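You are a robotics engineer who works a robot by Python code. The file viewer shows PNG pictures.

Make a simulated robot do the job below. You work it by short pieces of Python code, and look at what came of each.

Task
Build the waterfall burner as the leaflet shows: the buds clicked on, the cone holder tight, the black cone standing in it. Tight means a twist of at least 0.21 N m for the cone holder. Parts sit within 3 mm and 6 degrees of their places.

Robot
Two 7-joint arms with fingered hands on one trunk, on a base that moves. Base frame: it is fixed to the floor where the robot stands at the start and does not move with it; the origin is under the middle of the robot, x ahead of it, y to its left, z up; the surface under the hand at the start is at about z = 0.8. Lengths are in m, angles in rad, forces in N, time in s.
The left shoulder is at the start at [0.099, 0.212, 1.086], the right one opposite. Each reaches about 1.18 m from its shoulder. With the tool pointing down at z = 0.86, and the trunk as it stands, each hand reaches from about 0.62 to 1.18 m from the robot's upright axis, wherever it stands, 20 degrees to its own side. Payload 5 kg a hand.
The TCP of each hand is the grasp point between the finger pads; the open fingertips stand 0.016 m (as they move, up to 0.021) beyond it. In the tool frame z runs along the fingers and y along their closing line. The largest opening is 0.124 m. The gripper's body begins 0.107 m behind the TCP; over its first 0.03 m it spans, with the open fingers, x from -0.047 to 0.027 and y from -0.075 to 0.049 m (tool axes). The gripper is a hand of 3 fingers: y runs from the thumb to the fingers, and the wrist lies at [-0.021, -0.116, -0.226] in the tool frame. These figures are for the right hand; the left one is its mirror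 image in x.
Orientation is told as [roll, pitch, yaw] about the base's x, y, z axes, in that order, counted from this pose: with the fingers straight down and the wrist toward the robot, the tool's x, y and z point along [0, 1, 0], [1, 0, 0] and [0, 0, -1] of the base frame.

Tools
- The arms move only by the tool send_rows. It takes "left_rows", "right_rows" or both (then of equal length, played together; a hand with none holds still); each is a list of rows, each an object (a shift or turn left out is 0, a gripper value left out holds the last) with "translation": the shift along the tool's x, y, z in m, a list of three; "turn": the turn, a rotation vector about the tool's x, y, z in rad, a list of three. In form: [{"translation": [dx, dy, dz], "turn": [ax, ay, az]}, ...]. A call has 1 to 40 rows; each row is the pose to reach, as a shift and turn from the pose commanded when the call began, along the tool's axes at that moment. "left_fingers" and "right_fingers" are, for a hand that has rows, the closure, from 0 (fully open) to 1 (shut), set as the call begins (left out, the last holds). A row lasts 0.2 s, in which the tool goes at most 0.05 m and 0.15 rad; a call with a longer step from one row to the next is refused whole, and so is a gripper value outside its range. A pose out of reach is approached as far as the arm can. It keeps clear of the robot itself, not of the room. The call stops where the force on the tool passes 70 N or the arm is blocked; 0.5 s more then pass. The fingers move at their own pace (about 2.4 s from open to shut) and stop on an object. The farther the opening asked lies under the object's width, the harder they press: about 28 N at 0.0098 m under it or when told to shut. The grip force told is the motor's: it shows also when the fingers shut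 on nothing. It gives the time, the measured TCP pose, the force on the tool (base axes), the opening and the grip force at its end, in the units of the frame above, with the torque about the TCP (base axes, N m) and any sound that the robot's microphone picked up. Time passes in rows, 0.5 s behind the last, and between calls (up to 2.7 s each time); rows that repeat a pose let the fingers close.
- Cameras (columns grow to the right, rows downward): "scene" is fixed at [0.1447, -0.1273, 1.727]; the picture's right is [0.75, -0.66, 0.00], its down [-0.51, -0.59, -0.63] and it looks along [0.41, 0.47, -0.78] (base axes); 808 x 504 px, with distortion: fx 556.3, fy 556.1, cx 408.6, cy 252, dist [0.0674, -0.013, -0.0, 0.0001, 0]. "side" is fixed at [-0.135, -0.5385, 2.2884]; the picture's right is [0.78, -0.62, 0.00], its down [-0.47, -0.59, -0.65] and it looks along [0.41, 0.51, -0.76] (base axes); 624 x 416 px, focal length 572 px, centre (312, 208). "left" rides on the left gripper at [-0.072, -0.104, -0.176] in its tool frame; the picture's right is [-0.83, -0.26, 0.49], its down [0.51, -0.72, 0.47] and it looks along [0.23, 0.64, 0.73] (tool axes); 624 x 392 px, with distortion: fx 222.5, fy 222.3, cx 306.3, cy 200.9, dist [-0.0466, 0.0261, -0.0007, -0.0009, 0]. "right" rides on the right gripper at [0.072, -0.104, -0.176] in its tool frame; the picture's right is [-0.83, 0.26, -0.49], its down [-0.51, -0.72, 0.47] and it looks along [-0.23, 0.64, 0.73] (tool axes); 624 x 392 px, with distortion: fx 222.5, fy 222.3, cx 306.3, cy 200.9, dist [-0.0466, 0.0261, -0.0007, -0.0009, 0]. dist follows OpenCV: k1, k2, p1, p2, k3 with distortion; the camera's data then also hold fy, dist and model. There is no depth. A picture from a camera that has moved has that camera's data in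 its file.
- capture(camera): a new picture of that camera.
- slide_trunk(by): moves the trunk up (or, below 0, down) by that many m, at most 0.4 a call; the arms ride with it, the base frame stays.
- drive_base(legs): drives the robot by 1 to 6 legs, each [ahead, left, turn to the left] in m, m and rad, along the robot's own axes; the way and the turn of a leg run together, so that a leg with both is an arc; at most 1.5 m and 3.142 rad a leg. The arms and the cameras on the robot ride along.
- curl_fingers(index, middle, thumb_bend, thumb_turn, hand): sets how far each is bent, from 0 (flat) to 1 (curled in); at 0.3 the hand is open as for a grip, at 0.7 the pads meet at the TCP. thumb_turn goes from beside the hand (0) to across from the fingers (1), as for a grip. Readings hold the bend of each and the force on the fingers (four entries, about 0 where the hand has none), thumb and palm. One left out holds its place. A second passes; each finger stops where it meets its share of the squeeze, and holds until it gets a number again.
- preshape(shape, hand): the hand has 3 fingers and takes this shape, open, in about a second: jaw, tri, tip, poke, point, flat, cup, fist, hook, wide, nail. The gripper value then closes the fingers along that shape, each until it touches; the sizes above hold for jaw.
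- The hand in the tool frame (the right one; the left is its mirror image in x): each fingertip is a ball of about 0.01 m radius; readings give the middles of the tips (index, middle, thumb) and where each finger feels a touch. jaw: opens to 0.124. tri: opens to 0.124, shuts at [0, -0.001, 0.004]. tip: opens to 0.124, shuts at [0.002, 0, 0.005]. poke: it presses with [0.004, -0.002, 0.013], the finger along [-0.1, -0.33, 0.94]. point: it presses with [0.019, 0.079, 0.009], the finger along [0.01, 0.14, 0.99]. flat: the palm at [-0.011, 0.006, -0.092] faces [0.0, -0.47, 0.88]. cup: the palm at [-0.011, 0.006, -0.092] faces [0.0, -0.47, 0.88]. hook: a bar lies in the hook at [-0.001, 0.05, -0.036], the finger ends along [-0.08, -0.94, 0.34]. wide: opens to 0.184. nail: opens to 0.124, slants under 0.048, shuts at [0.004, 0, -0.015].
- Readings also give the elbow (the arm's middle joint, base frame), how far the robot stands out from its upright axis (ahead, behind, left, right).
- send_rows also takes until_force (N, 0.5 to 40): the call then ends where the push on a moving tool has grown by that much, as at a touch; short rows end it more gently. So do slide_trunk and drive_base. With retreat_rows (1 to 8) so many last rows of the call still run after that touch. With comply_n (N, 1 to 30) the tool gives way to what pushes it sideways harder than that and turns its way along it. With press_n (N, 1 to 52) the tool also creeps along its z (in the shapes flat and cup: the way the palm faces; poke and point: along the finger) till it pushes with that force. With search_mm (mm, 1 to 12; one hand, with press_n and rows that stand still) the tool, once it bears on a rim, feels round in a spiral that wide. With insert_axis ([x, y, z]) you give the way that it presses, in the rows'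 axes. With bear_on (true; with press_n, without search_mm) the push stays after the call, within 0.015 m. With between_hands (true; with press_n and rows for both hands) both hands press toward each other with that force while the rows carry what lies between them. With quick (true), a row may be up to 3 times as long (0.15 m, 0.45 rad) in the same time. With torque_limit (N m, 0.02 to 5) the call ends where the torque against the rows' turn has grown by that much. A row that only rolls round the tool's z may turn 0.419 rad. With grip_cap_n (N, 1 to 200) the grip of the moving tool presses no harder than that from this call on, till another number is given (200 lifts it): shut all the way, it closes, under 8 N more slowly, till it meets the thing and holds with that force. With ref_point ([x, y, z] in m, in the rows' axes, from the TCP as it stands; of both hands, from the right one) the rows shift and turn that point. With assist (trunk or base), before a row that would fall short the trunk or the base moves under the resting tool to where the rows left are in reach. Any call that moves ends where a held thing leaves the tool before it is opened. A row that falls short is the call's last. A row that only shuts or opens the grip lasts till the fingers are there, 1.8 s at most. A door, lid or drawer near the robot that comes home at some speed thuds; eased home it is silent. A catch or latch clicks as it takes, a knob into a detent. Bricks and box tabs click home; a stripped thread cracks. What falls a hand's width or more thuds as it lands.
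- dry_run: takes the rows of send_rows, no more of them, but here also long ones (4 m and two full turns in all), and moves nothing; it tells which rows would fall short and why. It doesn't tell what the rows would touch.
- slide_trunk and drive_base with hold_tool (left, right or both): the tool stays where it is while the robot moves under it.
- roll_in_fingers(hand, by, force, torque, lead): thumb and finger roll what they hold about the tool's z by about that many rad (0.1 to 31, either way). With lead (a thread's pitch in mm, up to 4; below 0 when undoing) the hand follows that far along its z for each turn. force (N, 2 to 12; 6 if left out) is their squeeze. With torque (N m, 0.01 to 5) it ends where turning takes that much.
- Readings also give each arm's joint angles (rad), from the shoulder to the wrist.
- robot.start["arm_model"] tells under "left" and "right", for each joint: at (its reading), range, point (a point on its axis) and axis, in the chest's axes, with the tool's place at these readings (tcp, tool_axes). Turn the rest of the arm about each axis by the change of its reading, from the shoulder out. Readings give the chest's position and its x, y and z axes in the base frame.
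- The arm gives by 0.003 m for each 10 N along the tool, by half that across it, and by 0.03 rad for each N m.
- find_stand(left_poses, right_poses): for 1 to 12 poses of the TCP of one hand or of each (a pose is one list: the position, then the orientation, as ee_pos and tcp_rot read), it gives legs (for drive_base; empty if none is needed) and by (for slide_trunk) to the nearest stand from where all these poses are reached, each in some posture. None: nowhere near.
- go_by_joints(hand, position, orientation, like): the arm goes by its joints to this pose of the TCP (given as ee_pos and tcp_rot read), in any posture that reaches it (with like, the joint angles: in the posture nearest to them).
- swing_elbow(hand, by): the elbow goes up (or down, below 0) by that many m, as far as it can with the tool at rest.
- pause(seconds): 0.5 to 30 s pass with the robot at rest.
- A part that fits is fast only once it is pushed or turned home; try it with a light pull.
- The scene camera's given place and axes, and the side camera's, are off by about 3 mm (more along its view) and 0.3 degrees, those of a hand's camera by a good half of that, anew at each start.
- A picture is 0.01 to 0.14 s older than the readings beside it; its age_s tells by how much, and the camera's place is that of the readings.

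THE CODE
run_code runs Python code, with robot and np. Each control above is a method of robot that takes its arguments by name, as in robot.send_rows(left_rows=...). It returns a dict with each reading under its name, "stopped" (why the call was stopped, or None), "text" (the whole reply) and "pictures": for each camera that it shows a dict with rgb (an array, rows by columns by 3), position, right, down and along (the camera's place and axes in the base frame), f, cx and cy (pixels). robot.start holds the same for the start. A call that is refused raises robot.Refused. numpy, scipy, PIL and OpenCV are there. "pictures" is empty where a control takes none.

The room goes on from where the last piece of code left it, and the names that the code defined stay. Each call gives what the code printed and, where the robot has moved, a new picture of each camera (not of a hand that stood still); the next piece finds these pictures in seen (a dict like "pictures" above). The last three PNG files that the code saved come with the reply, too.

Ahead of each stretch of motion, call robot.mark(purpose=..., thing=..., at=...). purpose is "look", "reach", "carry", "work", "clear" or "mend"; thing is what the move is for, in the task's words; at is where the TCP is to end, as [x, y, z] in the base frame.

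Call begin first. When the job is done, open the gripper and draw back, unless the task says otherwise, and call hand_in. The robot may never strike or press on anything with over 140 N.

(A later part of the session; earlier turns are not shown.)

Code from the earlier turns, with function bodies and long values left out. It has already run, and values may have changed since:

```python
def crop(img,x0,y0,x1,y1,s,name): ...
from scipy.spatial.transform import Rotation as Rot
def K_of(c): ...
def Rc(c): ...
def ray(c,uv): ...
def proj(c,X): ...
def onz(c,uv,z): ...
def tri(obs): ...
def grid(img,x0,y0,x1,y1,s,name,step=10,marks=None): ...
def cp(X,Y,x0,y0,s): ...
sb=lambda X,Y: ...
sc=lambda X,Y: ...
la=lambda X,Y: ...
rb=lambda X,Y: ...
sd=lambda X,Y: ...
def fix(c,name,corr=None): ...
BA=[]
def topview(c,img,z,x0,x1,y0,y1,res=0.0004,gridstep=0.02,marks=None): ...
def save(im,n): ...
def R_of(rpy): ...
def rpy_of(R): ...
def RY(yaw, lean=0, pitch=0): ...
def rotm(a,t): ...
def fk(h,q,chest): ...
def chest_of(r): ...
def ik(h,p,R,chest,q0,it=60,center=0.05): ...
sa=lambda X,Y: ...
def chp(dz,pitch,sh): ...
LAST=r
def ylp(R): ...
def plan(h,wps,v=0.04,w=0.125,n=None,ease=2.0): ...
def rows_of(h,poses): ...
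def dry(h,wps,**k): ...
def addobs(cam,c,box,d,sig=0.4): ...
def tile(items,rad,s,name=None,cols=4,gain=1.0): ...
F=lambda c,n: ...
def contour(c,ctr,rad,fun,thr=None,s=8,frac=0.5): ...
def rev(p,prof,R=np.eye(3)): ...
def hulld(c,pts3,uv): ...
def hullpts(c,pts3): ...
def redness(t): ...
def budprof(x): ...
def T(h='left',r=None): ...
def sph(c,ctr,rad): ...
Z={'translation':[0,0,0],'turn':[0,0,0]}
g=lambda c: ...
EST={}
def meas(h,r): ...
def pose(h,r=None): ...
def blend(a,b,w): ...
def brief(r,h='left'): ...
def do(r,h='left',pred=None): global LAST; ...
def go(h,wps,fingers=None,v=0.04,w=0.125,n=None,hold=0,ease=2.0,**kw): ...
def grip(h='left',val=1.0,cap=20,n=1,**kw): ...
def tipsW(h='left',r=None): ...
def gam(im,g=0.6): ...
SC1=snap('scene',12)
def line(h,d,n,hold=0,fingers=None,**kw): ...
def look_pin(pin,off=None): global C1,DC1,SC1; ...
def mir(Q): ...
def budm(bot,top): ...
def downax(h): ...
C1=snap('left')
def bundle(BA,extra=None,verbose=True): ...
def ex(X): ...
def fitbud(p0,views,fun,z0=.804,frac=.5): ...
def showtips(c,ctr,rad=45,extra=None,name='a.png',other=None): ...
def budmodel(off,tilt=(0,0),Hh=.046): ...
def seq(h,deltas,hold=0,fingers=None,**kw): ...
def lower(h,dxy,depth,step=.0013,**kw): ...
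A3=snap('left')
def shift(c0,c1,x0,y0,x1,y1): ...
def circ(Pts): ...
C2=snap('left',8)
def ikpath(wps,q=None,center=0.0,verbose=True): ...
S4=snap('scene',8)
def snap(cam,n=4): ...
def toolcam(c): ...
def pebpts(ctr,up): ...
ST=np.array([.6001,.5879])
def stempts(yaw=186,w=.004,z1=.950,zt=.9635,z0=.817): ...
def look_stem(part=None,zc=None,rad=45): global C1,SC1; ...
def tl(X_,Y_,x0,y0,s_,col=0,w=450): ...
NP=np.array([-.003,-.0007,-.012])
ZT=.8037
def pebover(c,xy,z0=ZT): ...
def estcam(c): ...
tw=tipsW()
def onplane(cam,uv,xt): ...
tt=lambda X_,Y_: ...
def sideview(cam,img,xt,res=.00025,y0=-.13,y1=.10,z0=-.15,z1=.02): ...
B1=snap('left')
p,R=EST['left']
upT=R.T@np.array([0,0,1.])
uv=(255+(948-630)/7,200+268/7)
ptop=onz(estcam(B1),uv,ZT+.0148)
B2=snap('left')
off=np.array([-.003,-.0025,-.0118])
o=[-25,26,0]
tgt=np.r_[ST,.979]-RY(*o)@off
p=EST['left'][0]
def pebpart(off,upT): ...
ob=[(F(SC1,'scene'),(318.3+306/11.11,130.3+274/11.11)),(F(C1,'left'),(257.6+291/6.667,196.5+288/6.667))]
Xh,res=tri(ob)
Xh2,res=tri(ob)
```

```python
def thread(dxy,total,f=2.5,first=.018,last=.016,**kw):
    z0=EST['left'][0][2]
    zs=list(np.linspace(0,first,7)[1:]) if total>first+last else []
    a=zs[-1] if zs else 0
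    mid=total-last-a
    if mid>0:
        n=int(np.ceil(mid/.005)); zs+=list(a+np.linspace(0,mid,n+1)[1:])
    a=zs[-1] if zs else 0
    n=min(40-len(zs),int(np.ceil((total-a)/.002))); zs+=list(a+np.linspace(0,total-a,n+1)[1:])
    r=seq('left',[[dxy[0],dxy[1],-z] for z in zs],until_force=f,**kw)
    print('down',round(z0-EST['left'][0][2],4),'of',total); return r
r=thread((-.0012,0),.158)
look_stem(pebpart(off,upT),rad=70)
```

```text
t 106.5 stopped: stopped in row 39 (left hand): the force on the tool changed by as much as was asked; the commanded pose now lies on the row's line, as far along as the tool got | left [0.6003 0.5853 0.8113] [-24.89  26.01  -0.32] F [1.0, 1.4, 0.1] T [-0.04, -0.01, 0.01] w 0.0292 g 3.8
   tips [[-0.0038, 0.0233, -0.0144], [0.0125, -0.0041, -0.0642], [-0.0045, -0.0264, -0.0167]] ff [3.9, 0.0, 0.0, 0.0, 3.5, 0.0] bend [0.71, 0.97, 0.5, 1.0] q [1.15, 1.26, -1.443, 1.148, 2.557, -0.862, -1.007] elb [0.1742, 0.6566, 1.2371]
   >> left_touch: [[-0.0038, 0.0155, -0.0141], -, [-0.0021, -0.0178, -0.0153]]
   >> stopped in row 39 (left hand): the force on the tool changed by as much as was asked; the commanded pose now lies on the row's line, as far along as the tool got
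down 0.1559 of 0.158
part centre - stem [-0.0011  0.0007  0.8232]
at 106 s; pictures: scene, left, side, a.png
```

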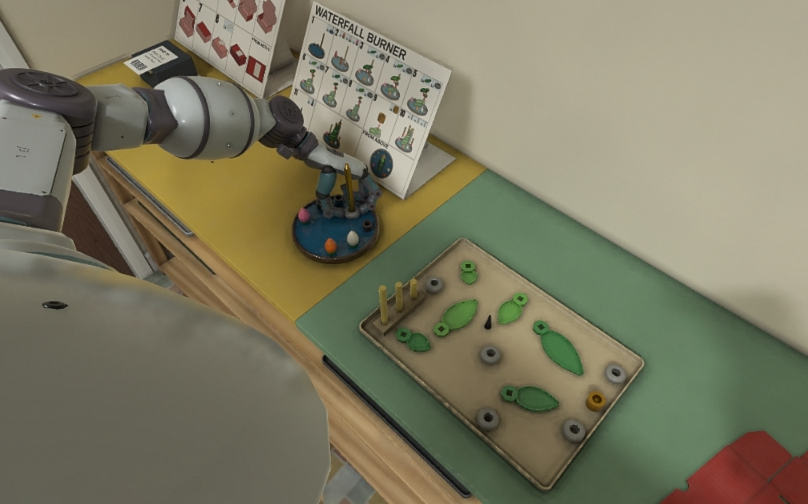

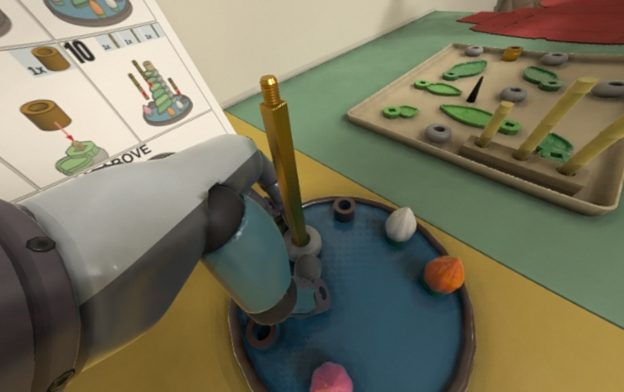

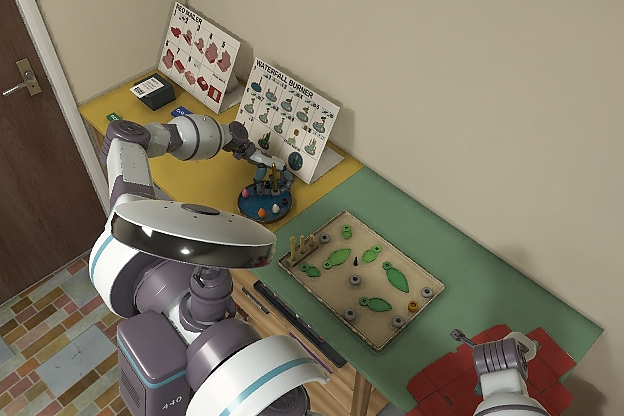

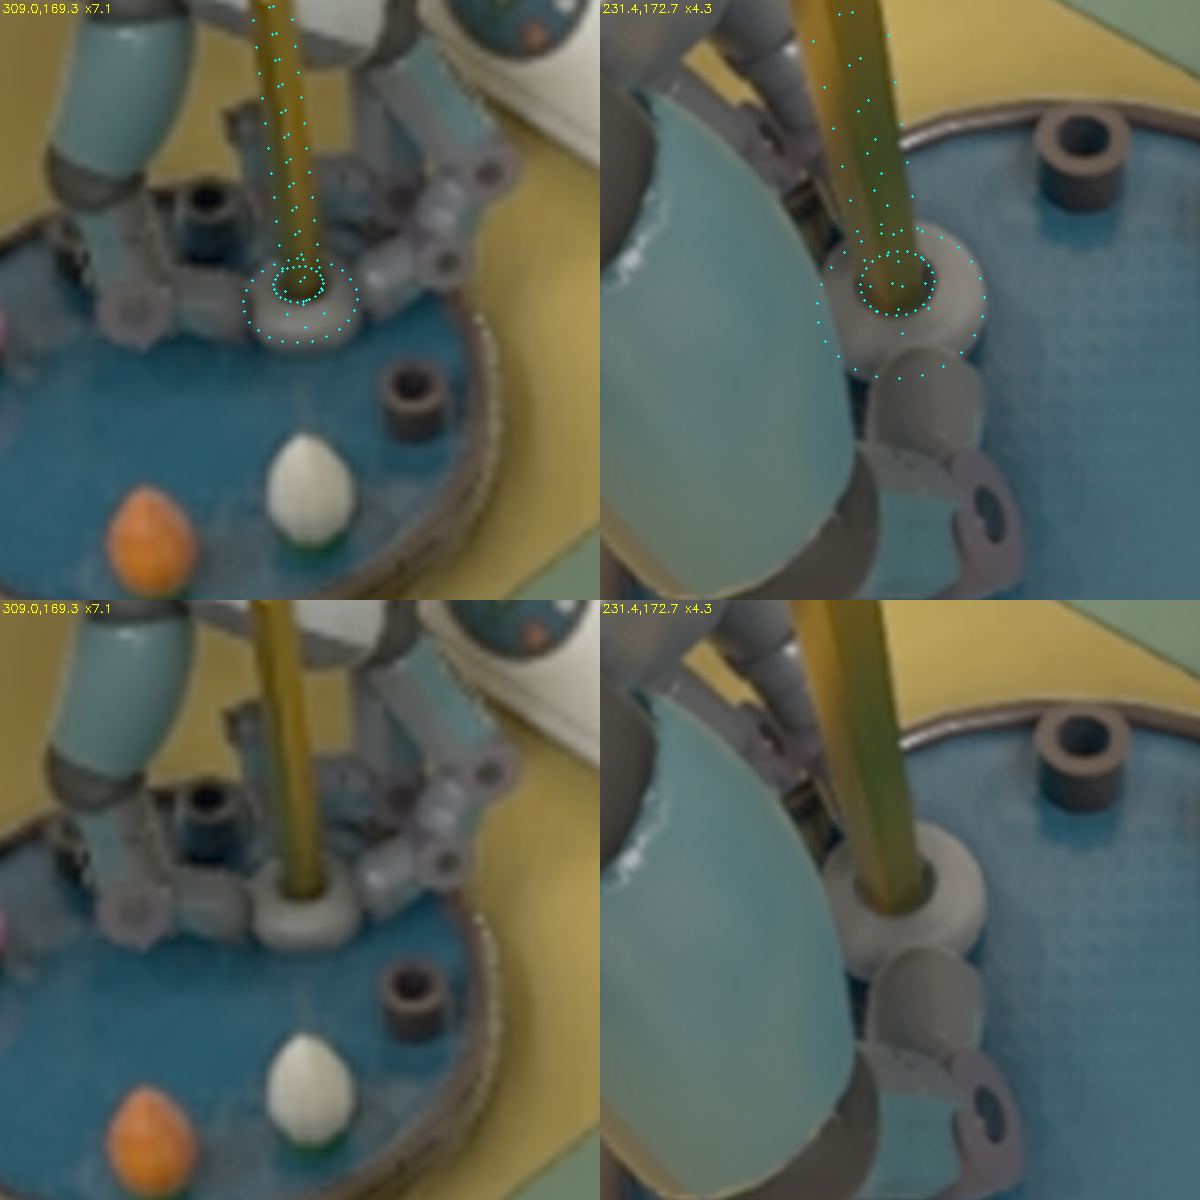

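```python
C3=snap('left',10)
grid(C3['rgb'],245,60,305,140,13,'a.png',step=5)
crop(C3['rgb'],0,0,240,200,5,'b.png')
crop(C3['rgb'],220,170,490,392,4,'c.png')
```

```text
at 106 s; pictures: a.png, b.png, c.png
```

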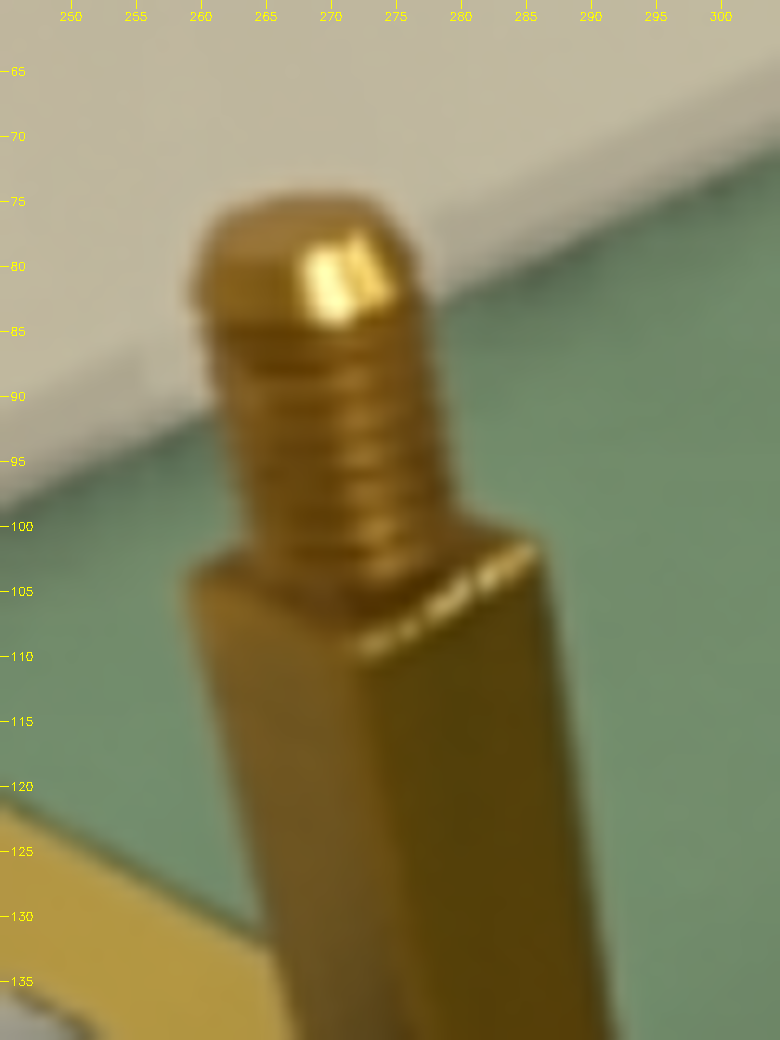

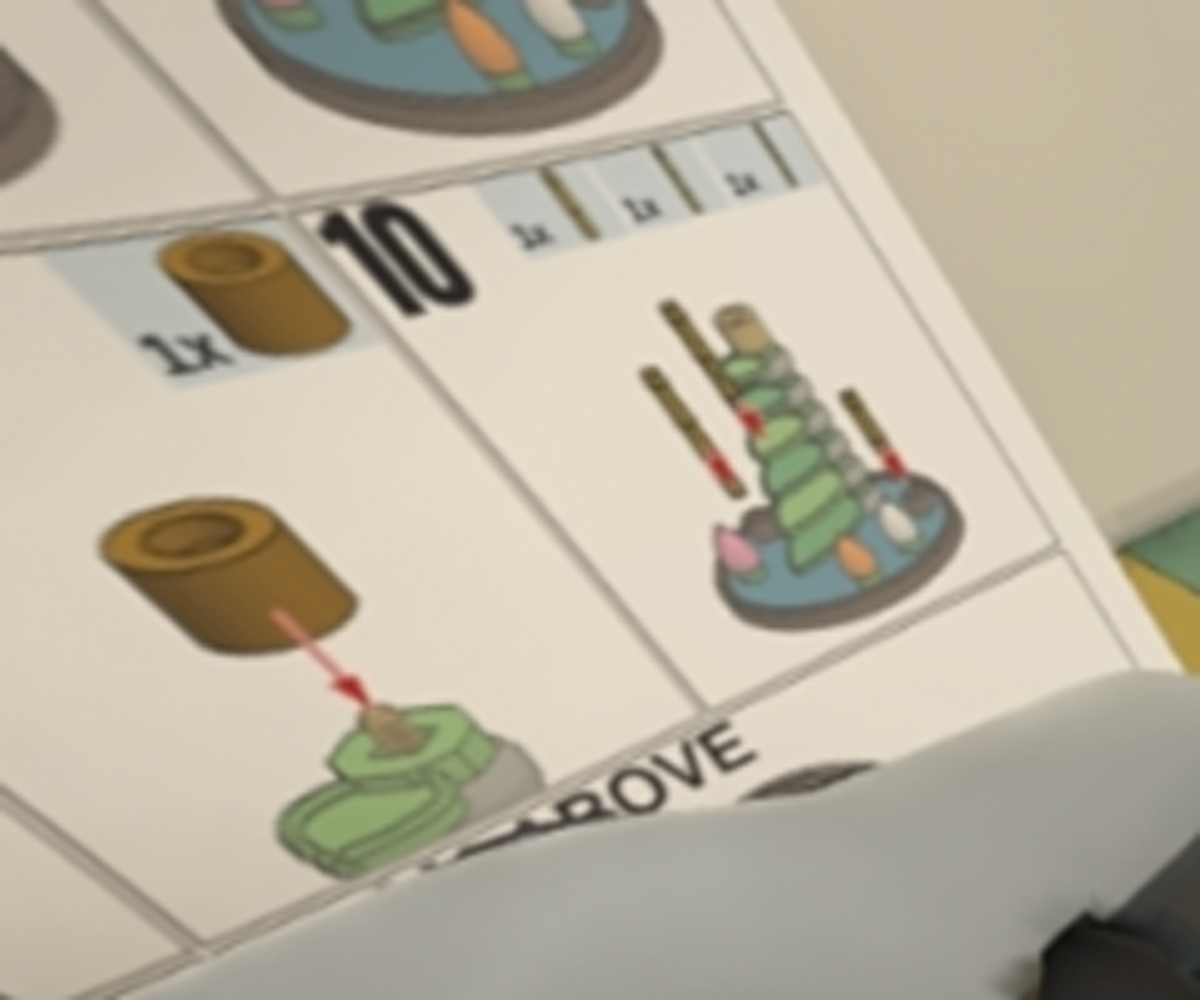

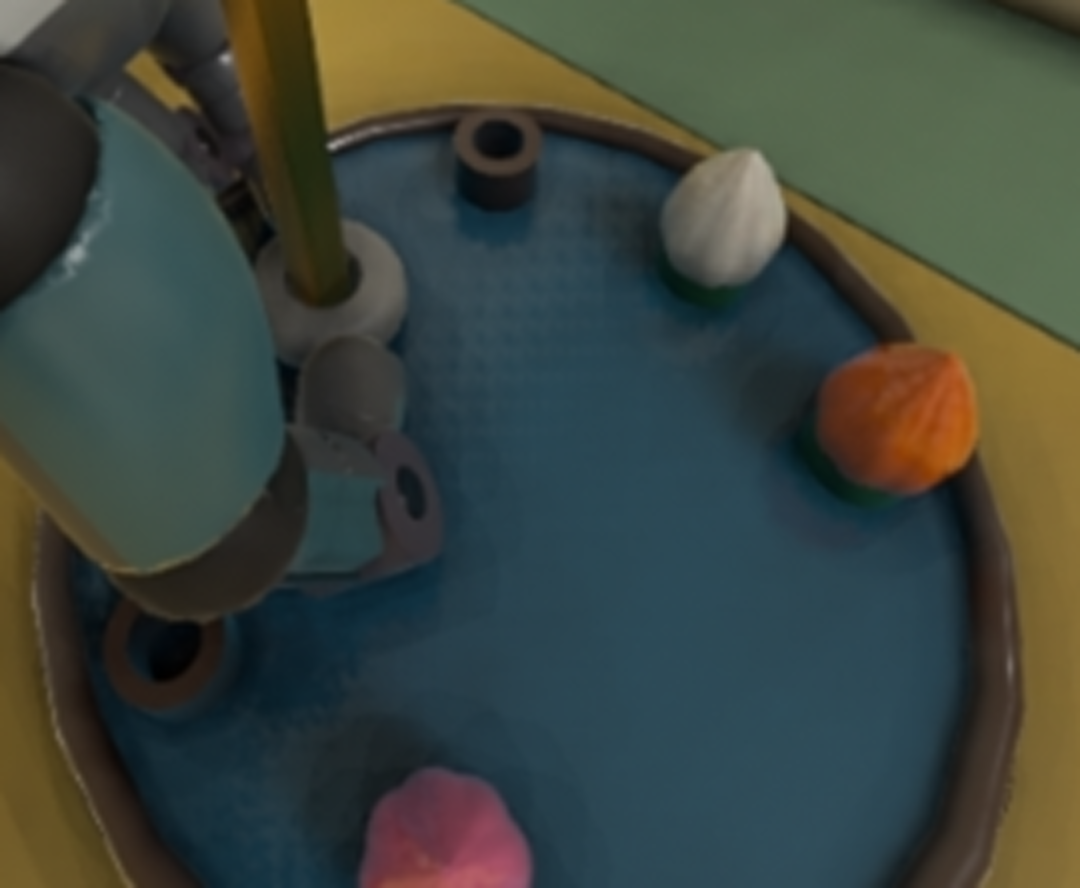

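```python
addobs('left',C3,(220,170,4),dict(sockR=(497,137),sockL=(167,650)),0.4)
BA.append(('stemtip','left',C3,np.array([267.3,77.3]),0.6))
BA.append(('stemtip','left',C2,np.array(cp(117,143,180,70,5)),0.6))
X=bundle(BA,ex,False); print({k:X[k] for k in ['stemtip','sockR','sockL','sockM','L1']})
c=F(C3,'left')
uvs=np.array([(258.8,103.8),(272.0,109.6),(286.4,101.3)])
for z in (.949,.951,.953):
    Q=onz(c,uvs,z); e1=Q[1]-Q[0]; e2=Q[2]-Q[1]
    print(z,(Q[0]+Q[2])/2,np.linalg.norm(e1),np.linalg.norm(e2),np.degrees(np.arctan2(e1[1],e1[0])),np.degrees(np.arctan2(e2[1],e2[0])),np.degrees(np.arctan2(*(Q[2]-Q[0])[[1,0]]))-45)
# dish centre from the rim
rimuv=np.array([cp(a,b,220,170,4) for a,b in [(345,133),(420,106),(600,117),(900,322),(1003,545),(1023,670),(1008,810),(965,880),(35,560),(42,680),(80,800),(125,880)]])
for z in (.818,.822):
    Q=onz(c,rimuv,z); x,f=circ(Q[:,:2]); print(z,x,np.std(f),np.degrees(np.arctan2(*(x[:2]-X['stemtip'][:2])[::-1])))
save(topview(F(A3,'left'),A3['rgb'],0.812,0.64,0.74,0.0,0.16,res=.00015,gridstep=.01,marks=[X['L1']]),'a.png')
save(topview(F(S4,'scene'),S4['rgb'],0.812,0.64,0.74,0.0,0.16,res=.00015,gridstep=.01,marks=[X['L1']]),'b.png')
```

```text
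{'scene': array([-0.0007,  0.0017,  0.0032,  0.0043,  0.0008,  0.0054]), 'side': array([ 0.0005, -0.0002, -0.0007, -0.0022, -0.0012,  0.0009]), 'left': array([ 0.0008,  0.0016,  0.0039,  0.0037,  0.0001, -0.0006]), 'right': array([ 0.0017,  0.0001, -0.002 ,  0.0017, -0.0014, -0.0003])} rms 0.5475831996899087
{'stemtip': array([0.6005, 0.5895, 0.9614]), 'sockR': array([0.6004, 0.5342, 0.8293]), 'sockL': array([0.5613, 0.6545, 0.8293]), 'sockM': array([0.6008, 0.6383, 0.8293]), 'L1': array([0.697 , 0.1274, 0.8111])}
0.949 [0.6034 0.5879 0.949 ] 0.009840750603906491 0.009390814286378378 -173.80903223555148 -81.1547034411328 -173.88564706090023
0.951 [0.5996 0.59   0.951 ] 0.009433327005524432 0.009002018807019686 -173.8090322355515 -81.15470344113236 -173.88564706090045
0.953 [0.5958 0.5922 0.953 ] 0.009025903407142261 0.008613223327661087 -173.80903223555148 -81.15470344113274 -173.8856470609004
0.818 [0.5507 0.5858 0.0928] 0.0009242431598112498 -175.68316812663164
0.822 [0.5498 0.587  0.0907] 0.0009036250684205477 -177.09971971489648
at 106 s; pictures: a.png, b.png
```

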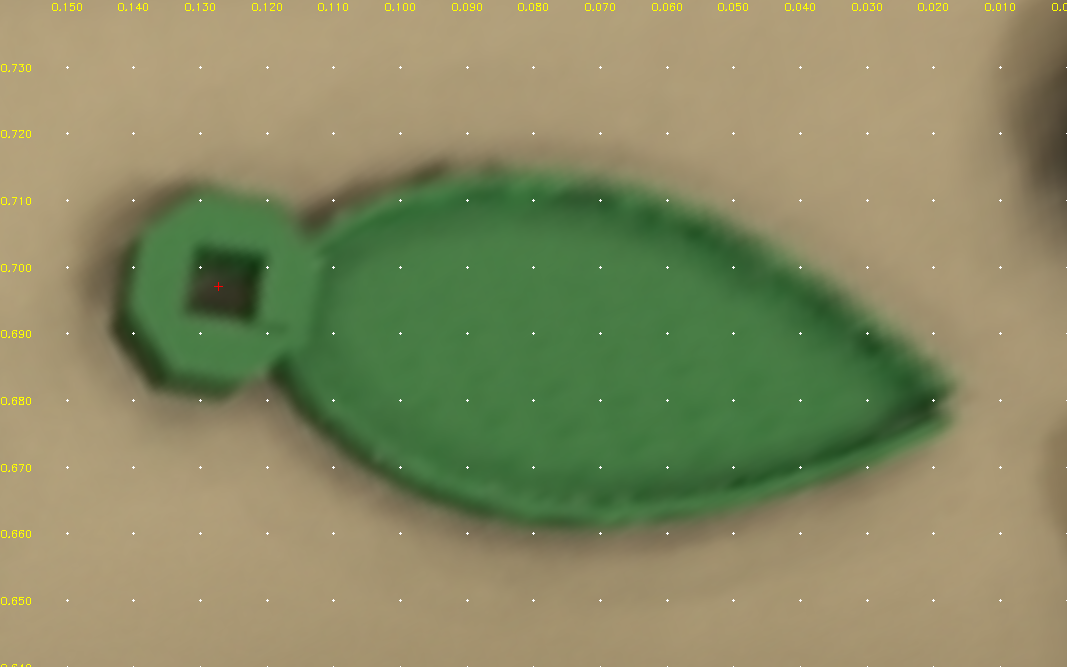

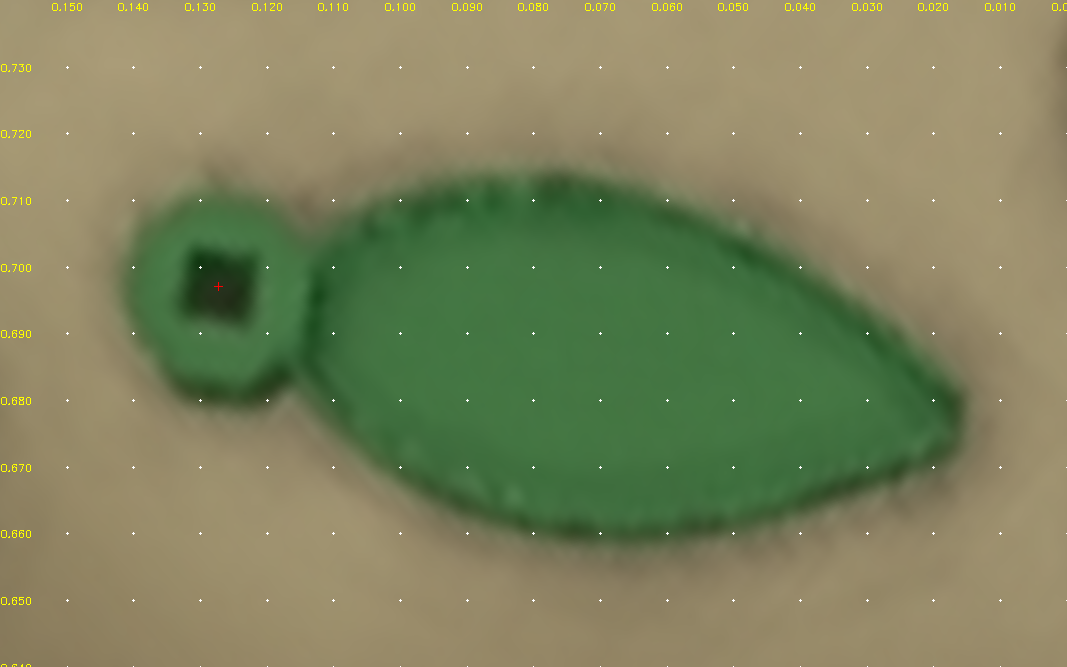

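```python
ST=np.array([.6004,.5888]); STY=186.1
def stempts(yaw=STY,w=.0045,z1=.9505,zt=.962,z0=.817):
    Rz=Rot.from_euler('z',yaw,degrees=True).as_matrix()
    cs_=np.array([[w,w,0],[w,-w,0],[-w,-w,0],[-w,w,0]])@Rz.T
    pts=[np.r_[ST,z]+c_ for z in np.linspace(z0,z1,14) for c_ in cs_]
    return np.vstack([pts,[np.r_[ST,zt]]])
def at(xy,z,o,pt=None): return np.r_[xy[0],xy[1],z]-RY(*o)@(NP if pt is None else pt)
robot.mark(purpose='clear',thing='pebble 1',at=[0.6,0.587,0.985])
r=grip(val=0.645,cap=None,n=1)
o=[-10,26,0]; hub=np.array([.6970,.1270])
robot.mark(purpose='reach',thing='leaf 1',at=at(hub,.812,o).round(4).tolist())
p=EST['left'][0]; oc=ylp(EST['left'][1])
r=go('left',[(p+[0,.001,.08],oc),(p+[0,0,.168],oc),([.625,.50,.995],[-22,26]),([.675,.25,.94],[-13,26]),(at(hub+[0,.004],.87,o),o),(at(hub,.836,o),o)],v=0.042,hold=1)
A6=snap('left'); S6=snap('scene',8)
def hubpts(xy,z,yaw,tip=None):
    a=np.radians(yaw); Rz=np.array([[np.cos(a),-np.sin(a)],[np.sin(a),np.cos(a)]])
    def poly(v,k=4): return np.array([v[i]+(v[(i+1)%len(v)]-v[i])*t for i in range(len(v)) for t in np.arange(k)/k])
    sq=poly(np.array([[1,1],[1,-1],[-1,-1],[-1,1]])*.00515); t_=np.radians(22.5+45*np.arange(8)); oc=poly(np.c_[np.cos(t_),np.sin(t_)]*.014/np.cos(np.pi/8),3)
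    Q=np.vstack([sq,oc]+([[[tip,0]]] if tip else []))@Rz.T+xy
    return np.c_[Q,np.full(len(Q),z)]
c=estcam(A6)
save(gam(tile([(c,np.r_[hub,.812],hubpts(hub,.8115,-100,.111),40),(c,np.r_[hub+[-.008,-.045],.812],hubpts(hub,.8115,-100,.111),85)],40,8,None),.7),'a.png')
crop(S6['rgb'],280,150,400,275,6,'b.png')
```

```text
t 108.0 stopped: None | left [0.6001 0.5851 0.8118] [-24.89  26.01  -0.32] F [-0.9, 0.2, 1.4] T [-0.04, -0.06, 0.02] w 0.044 g 0.0
   tips [[-0.0037, 0.0325, -0.0152], [0.0133, -0.0049, -0.0584], [-0.003, -0.0328, -0.0164]] ff [1.9, 0.1, 0.0, 0.0, 0.0, 0.1] bend [0.66, 0.93, 0.46, 1.0] q [1.15, 1.26, -1.442, 1.15, 2.559, -0.862, -1.009] elb [0.1742, 0.6566, 1.2371]
   >> left_mean force: [-0.37, 0.04, 0.56]
   >> left_touch: [[0.002, 0.0409, -0.0102], -, -]
t 112.5 stopped: None | left [0.6945 0.1236 0.8245] [-10.    25.95   0.57] F [-0.5, -0.1, -0.2] T [0.0, 0.0, 0.0] w 0.0442 g 0.1
   tips [[-0.0031, 0.0318, -0.0138], [0.0133, -0.0042, -0.057], [-0.003, -0.0328, -0.0164]] ff [0.0, 0.0, 0.0, 0.0, 0.0, 0.1] bend [0.66, 0.93, 0.46, 1.0] q [1.292, 0.887, -1.55, 1.709, 0.902, -0.494, 1.052] elb [0.3169, 0.5601, 1.1765]
at 112 s; pictures: scene, left, side, a.png, b.png
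```

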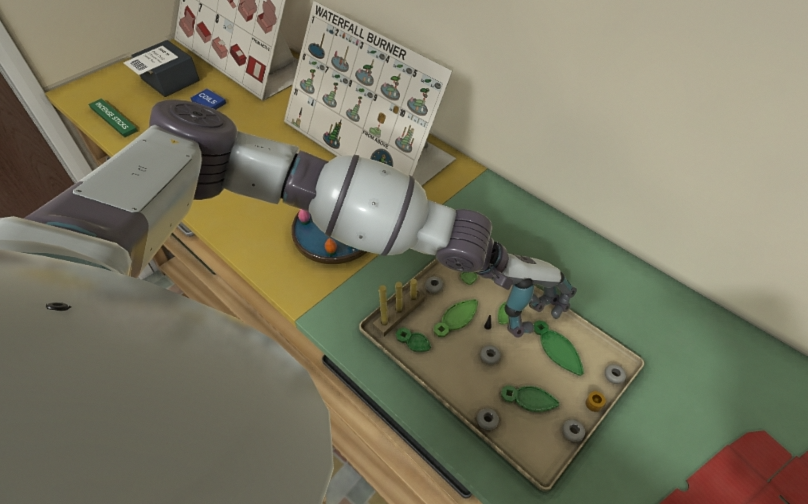

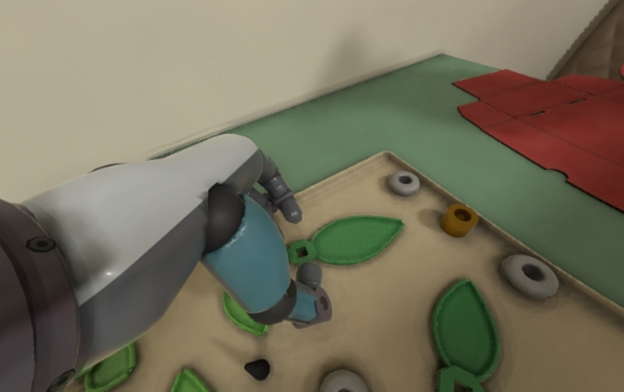

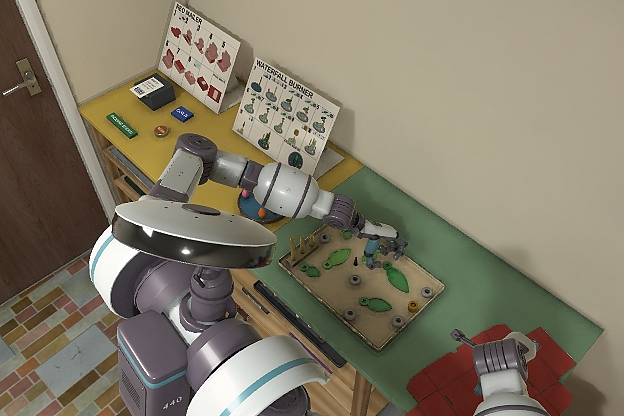

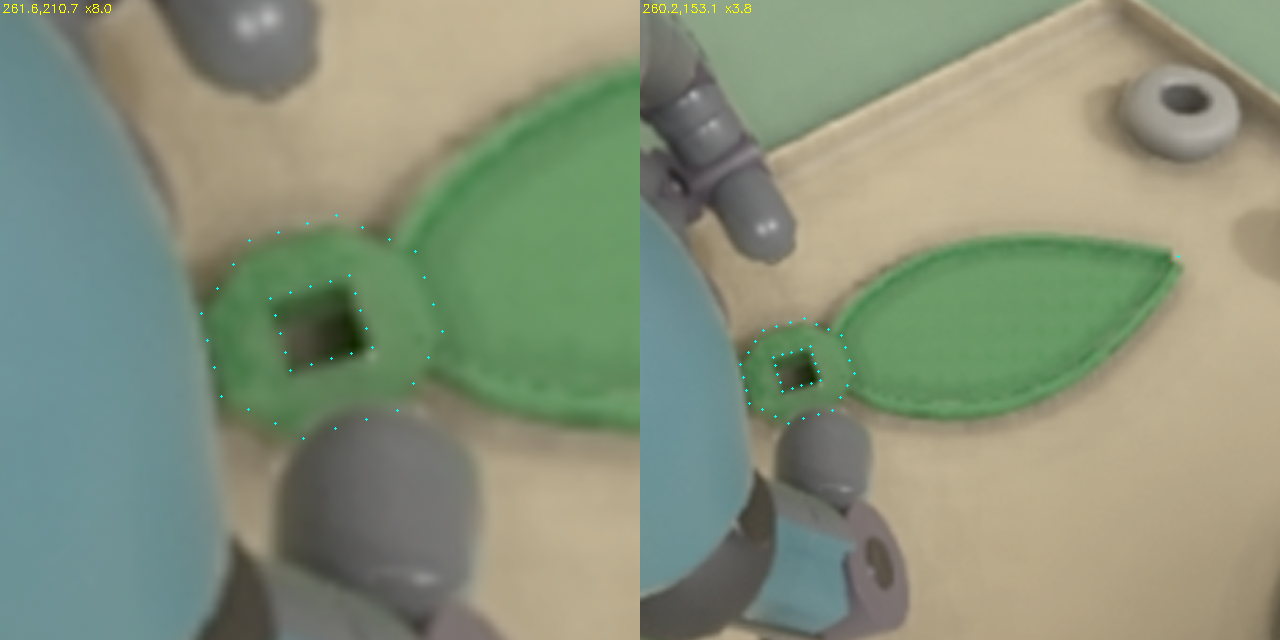

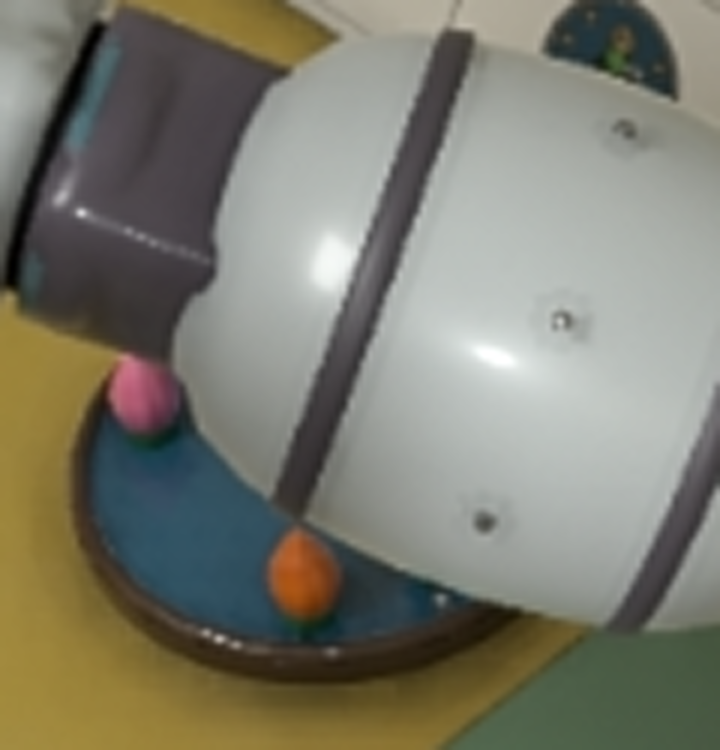

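```python
def touchdown(xy,o,z=.8175,depth=.012,f=3):
    p0,R0_=EST['left']; o0=ylp(R0_); o=np.array(o,float); t=at(xy,z,o)
    ps=[]
    for k,kk in zip((.2,.5,.8,1),(.5,1,1,1)):
        oo=o0+(o-o0)*kk; pp=np.r_[p0[:2]+(t[:2]-p0[:2])*kk,p0[2]+(t[2]-p0[2])*k]; ps.append((pp,RY(*oo)))
    ps+=[(t-[0,0,.0017*k],RY(*o)) for k in range(1,int(depth/.0017)+1)]
    r=do(robot.send_rows(left_rows=rows_of('left',ps),until_force=f),'left',ps[-1]); tw(); return r
def tw():
    p,R=EST['left']; print('   touch world',[None if t is None else (p+R@np.array(t)).round(4).tolist() for t in LAST.get('left_touch',[])],'tips z',tipsW()[[0,2],2])
def nailgrip(cap=8,n=5,press=3):
    r=do(robot.send_rows(left_rows=[Z]*n,left_fingers=1.0,grip_cap_n=cap,press_n=press,insert_axis=downax('left'))); tw(); return r
o=[-10,26,-2]; hub=np.array([.6963,.1270])
r=touchdown(hub,o)
B0=snap('left')
r=nailgrip(8)
B1=snap('left'); S5=snap('scene',8)
c=estcam(B1)
save(gam(tile([(estcam(B0),np.r_[hub,.812],hubpts(hub,.8115,-100,.111),40),(c,np.r_[hub,.812],hubpts(hub,.8115,-100,.111),40)],40,8,None),.7),'a.png')
```

```text
t 114.7 stopped: stopped in row 9 (left hand): the force on the tool changed by as much as was asked; the commanded pose now lies on the row's line, as far along as the tool got | left [0.699  0.1249 0.8011] [-10.12  26.11  -2.04] F [0.0, -0.3, 0.2] T [0.04, 0.05, 0.03] w 0.0442 g 0.0
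   tips [[-0.0031, 0.0318, -0.0138], [0.0133, -0.0042, -0.057], [-0.0032, -0.033, -0.0171]] ff [0.0, 0.1, 0.0, 0.1, 0.7, 0.0] bend [0.66, 0.93, 0.47, 1.0] q [1.227, 0.873, -1.522, 1.681, 0.782, -0.449, 1.119] elb [0.3086, 0.5589, 1.1571]
   >> left_touch: [-, -, [0.003, -0.0363, -0.0056]]
   >> stopped in row 9 (left hand): the force on the tool changed by as much as was asked; the commanded pose now lies on the row's line, as far along as the tool got
   touch world [None, None, [0.6639, 0.1358, 0.8036]] tips z [0.8159 0.8168]
t 117.5 stopped: None | left [0.6994 0.1249 0.8011] [-10.18  26.05  -2.17] F [0.1, 0.5, 2.9] T [0.02, 0.03, 0.0] w 0.0213 g 8.3
   tips [[-0.005, 0.0189, -0.0152], [0.0131, -0.0037, -0.0705], [-0.0033, -0.0237, -0.0157]] ff [6.7, 0.0, 0.0, 0.0, 7.3, 0.0] bend [0.73, 1.0, 0.5, 1.0] q [1.227, 0.871, -1.52, 1.679, 0.78, -0.449, 1.117] elb [0.3086, 0.5589, 1.1571]
   >> left_mean force: [-0.52, 0.42, 3.44]
   >> left_touch: [[-0.0004, 0.0118, -0.0098], -, [0.0016, -0.0165, -0.0098]]
   touch world [[0.7114, 0.127, 0.8105], None, [0.6838, 0.1333, 0.8086]] tips z [0.8176 0.8158]
at 118 s; pictures: scene, left, side, a.png
```

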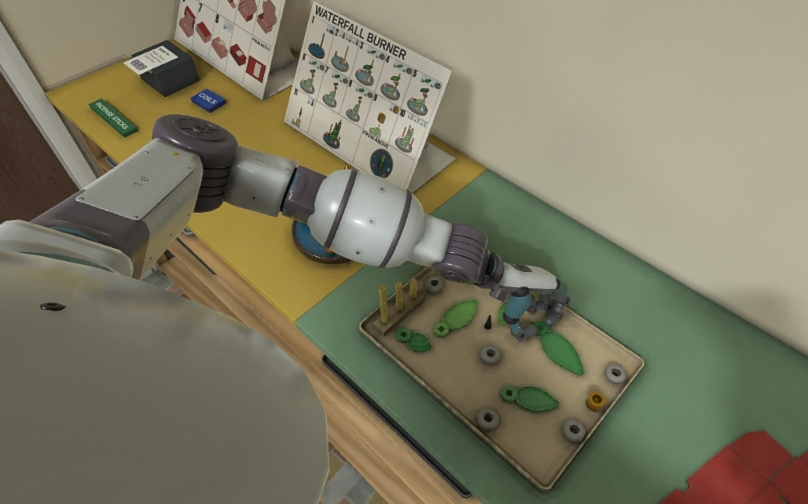

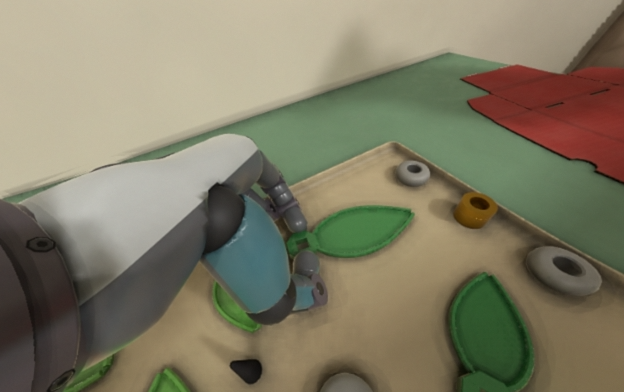

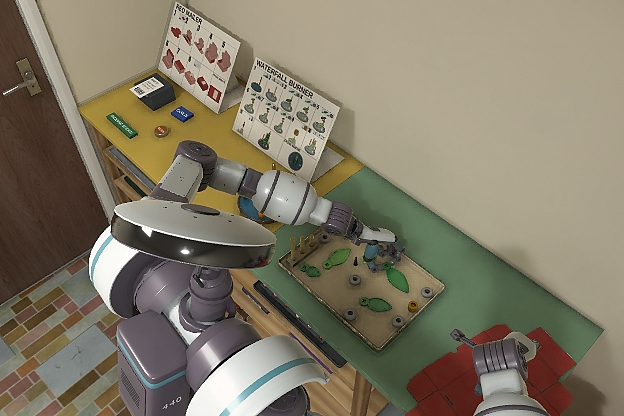

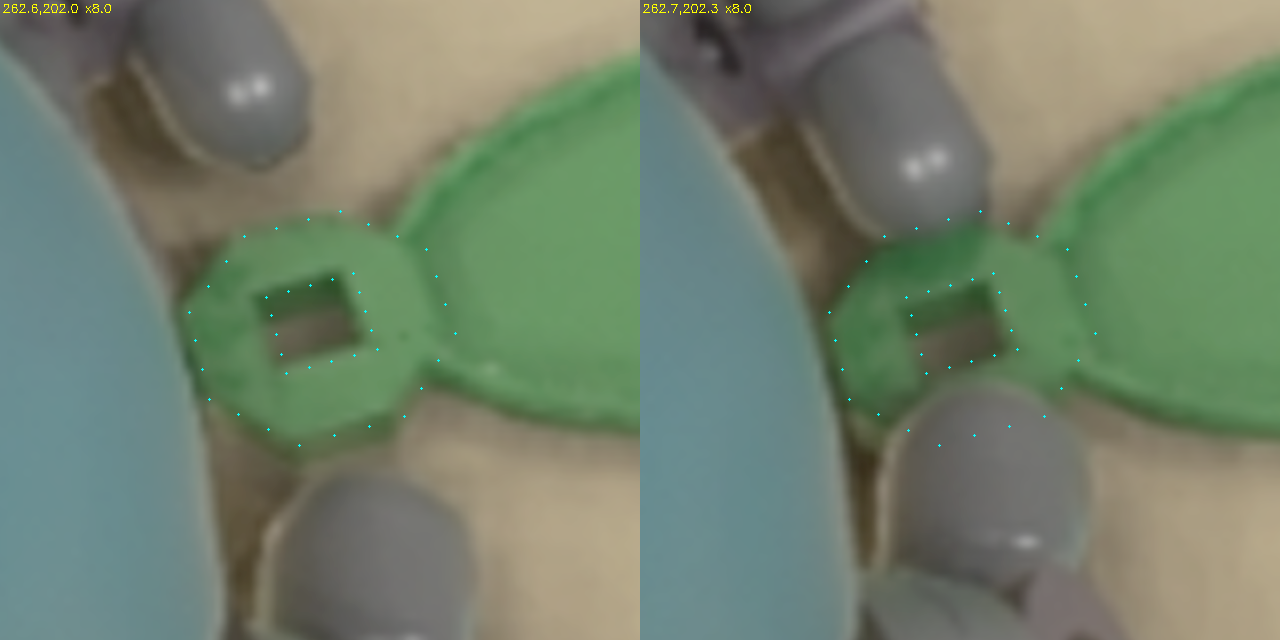

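```python
robot.mark(purpose='carry',thing='leaf 1',at=[0.597,0.586,0.828])
p,R=EST['left']; upT=R.T@np.array([0,0,1.]); pG,RG=p.copy(),R.copy()
r=seq('left',[[0,0,z] for z in (.003,.008,.015,.023,.031)])
B2=snap('left'); S5=snap('scene',8)
save(gam(tile([(B1,(345,235)),(B2,(345,235))],80,4,None),.8),'a.png')
tile([(F(S5,'scene'),np.r_[hub+[-.008,-.045],.83])],50,7,'b.png');
```

```text
t 119.0 stopped: None | left [0.6976 0.1237 0.831 ] [-10.18  26.05  -2.17] F [0.1, 0.0, 0.0] T [0.01, 0.03, 0.0] w 0.021 g 3.2
   tips [[-0.0055, 0.0186, -0.0138], [0.0127, -0.0042, -0.0654], [-0.0027, -0.0225, -0.018]] ff [3.9, 0.0, 0.0, 0.1, 4.1, 0.0] bend [0.73, 0.98, 0.5, 1.0] q [1.255, 0.895, -1.508, 1.728, 0.812, -0.489, 1.11] elb [0.3076, 0.5611, 1.1717]
   >> left_touch: [[0.001, 0.0119, -0.0069], -, [0.0033, -0.0159, -0.0069]]
at 119 s; pictures: scene, left, side, a.png, b.png
```

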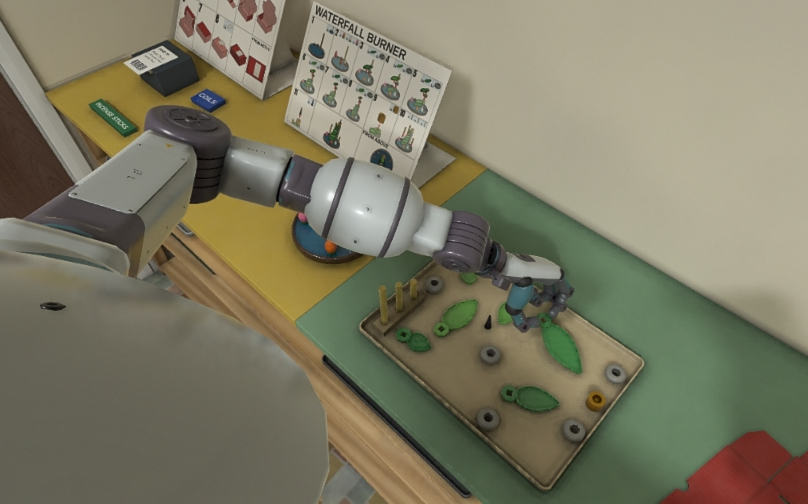

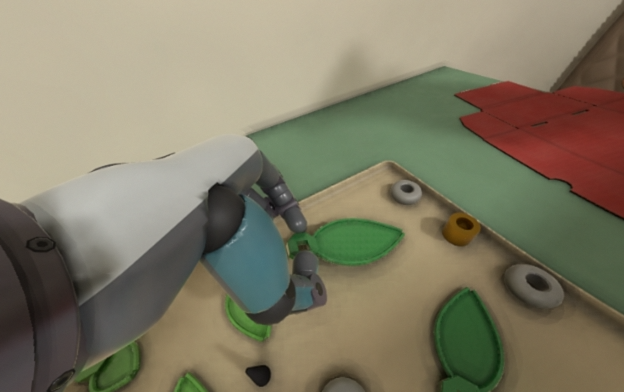

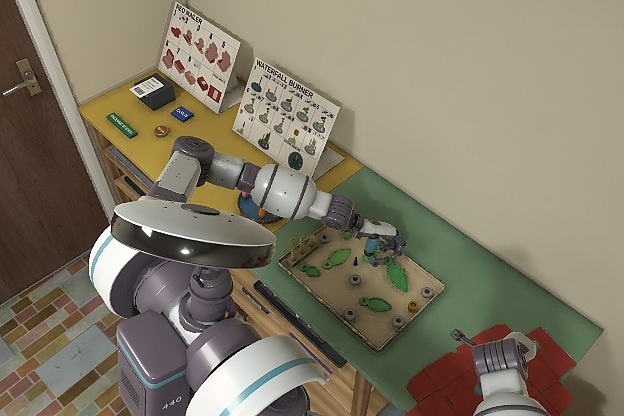

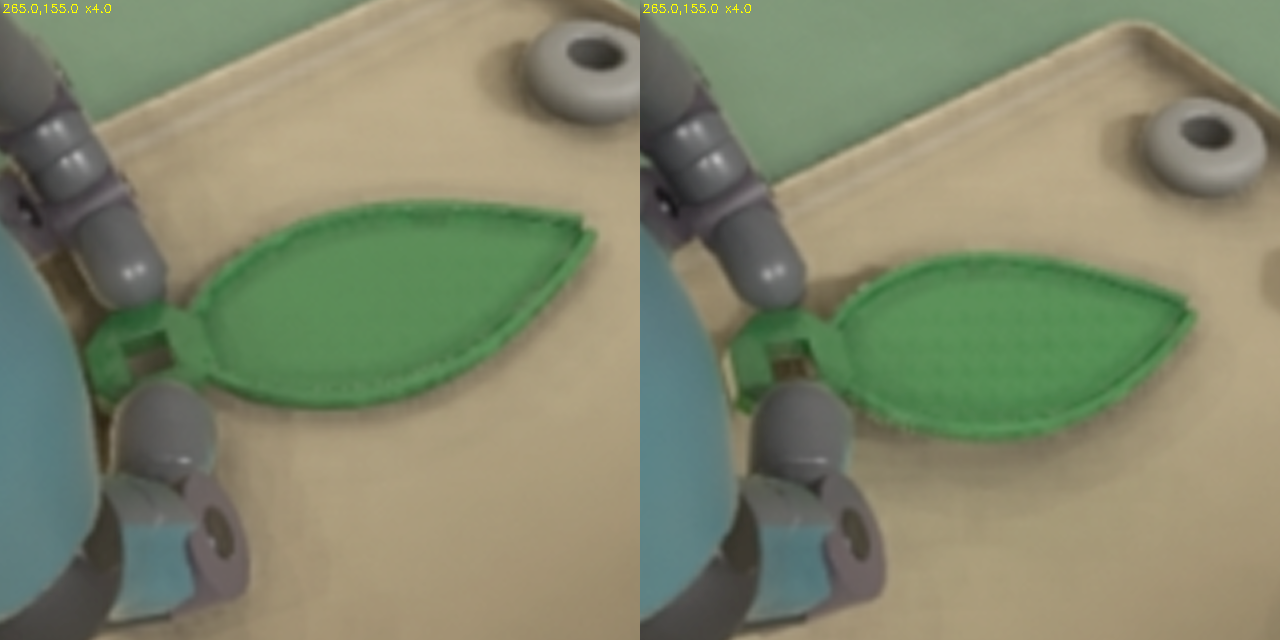

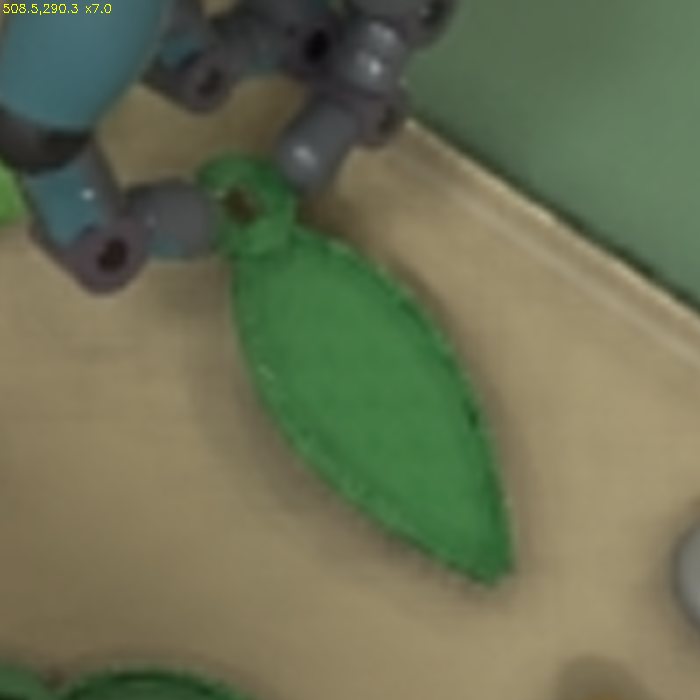

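```python
robot.mark(purpose='mend',thing='leaf 1',at=pG.round(4).tolist())
r=seq('left',[[0,0,-z] for z in (.005,.010,.015,.020,.024,.026,.028,.030,.032,.034)],until_force=3); tw()
r=nailgrip(24,n=5)
B1=snap('left')
r=seq('left',[[0,0,z] for z in (.003,.008,.014,.020)]); tw()
B2=snap('left')
save(gam(tile([(B1,(345,235)),(B2,(345,235))],80,4,None),.8),'a.png')
```

```text
t 121.3 stopped: stopped in row 9 (left hand): the force on the tool changed by as much as was asked; the commanded pose now lies on the row's line, as far along as the tool got | left [0.6987 0.1244 0.8027] [-10.18  26.05  -2.17] F [0.1, 0.0, 1.0] T [0.04, -0.02, -0.01] w 0.021 g 5.1
   tips [[-0.0055, 0.0186, -0.0138], [0.0131, -0.0028, -0.0677], [-0.0027, -0.0225, -0.018]] ff [5.6, 0.1, 0.0, 0.0, 5.6, 0.0] bend [0.73, 0.99, 0.5, 1.0] q [1.216, 0.873, -1.503, 1.682, 0.789, -0.457, 1.103] elb [0.3082, 0.5551, 1.1558]
   >> left_touch: [[0.0006, 0.012, -0.0071], -, [0.0018, -0.0153, -0.0078]]
   >> stopped in row 9 (left hand): the force on the tool changed by as much as was asked; the commanded pose now lies on the row's line, as far along as the tool got
   touch world [[0.7109, 0.1261, 0.8092], None, [0.6842, 0.1319, 0.8084]] tips z [0.8181 0.8193]
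t 122.5 stopped: None | left [0.6982 0.1239 0.8041] [-10.18  26.05  -2.17] F [0.0, 0.1, 2.7] T [0.05, 0.08, -0.04] w 0.0182 g 24.1
   tips [[-0.0052, 0.018, -0.0146], [0.0126, -0.0032, -0.071], [-0.0028, -0.0237, -0.0162]] ff [22.0, 0.1, 0.0, 0.1, 21.3, 0.0] bend [0.73, 1.0, 0.5, 1.0] q [1.218, 0.873, -1.503, 1.682, 0.792, -0.457, 1.101] elb [0.3082, 0.5551, 1.1558]
   >> left_mean force: [0.51, -0.02, 3.24]
   >> left_touch: [[0.0011, 0.0119, -0.0059], -, [0.0026, -0.0157, -0.0067]]
   touch world [[0.7104, 0.1256, 0.8093], None, [0.6834, 0.1317, 0.8084]] tips z [0.8201 0.8191]
t 123.8 stopped: None | left [0.6989 0.1248 0.8227] [-10.18  26.05  -2.17] F [1.0, -0.2, -0.7] T [0.07, -0.01, -0.01] w 0.0175 g 11.1
   tips [[-0.0052, 0.018, -0.0146], [0.0126, -0.0027, -0.0708], [-0.0025, -0.0247, -0.0161]] ff [10.0, 0.0, 0.0, 0.0, 10.2, 0.0] bend [0.73, 1.0, 0.5, 1.0] q [1.236, 0.888, -1.494, 1.714, 0.808, -0.483, 1.098] elb [0.3072, 0.5554, 1.1615]
   >> left_touch: [[0.0013, 0.0116, -0.0059], -, [0.0022, -0.0161, -0.0055]]
   touch world [[0.7104, 0.1262, 0.8285], None, [0.6832, 0.1313, 0.8268]] tips z [0.8394 0.8381]
at 124 s; pictures: scene, left, side, a.png
```

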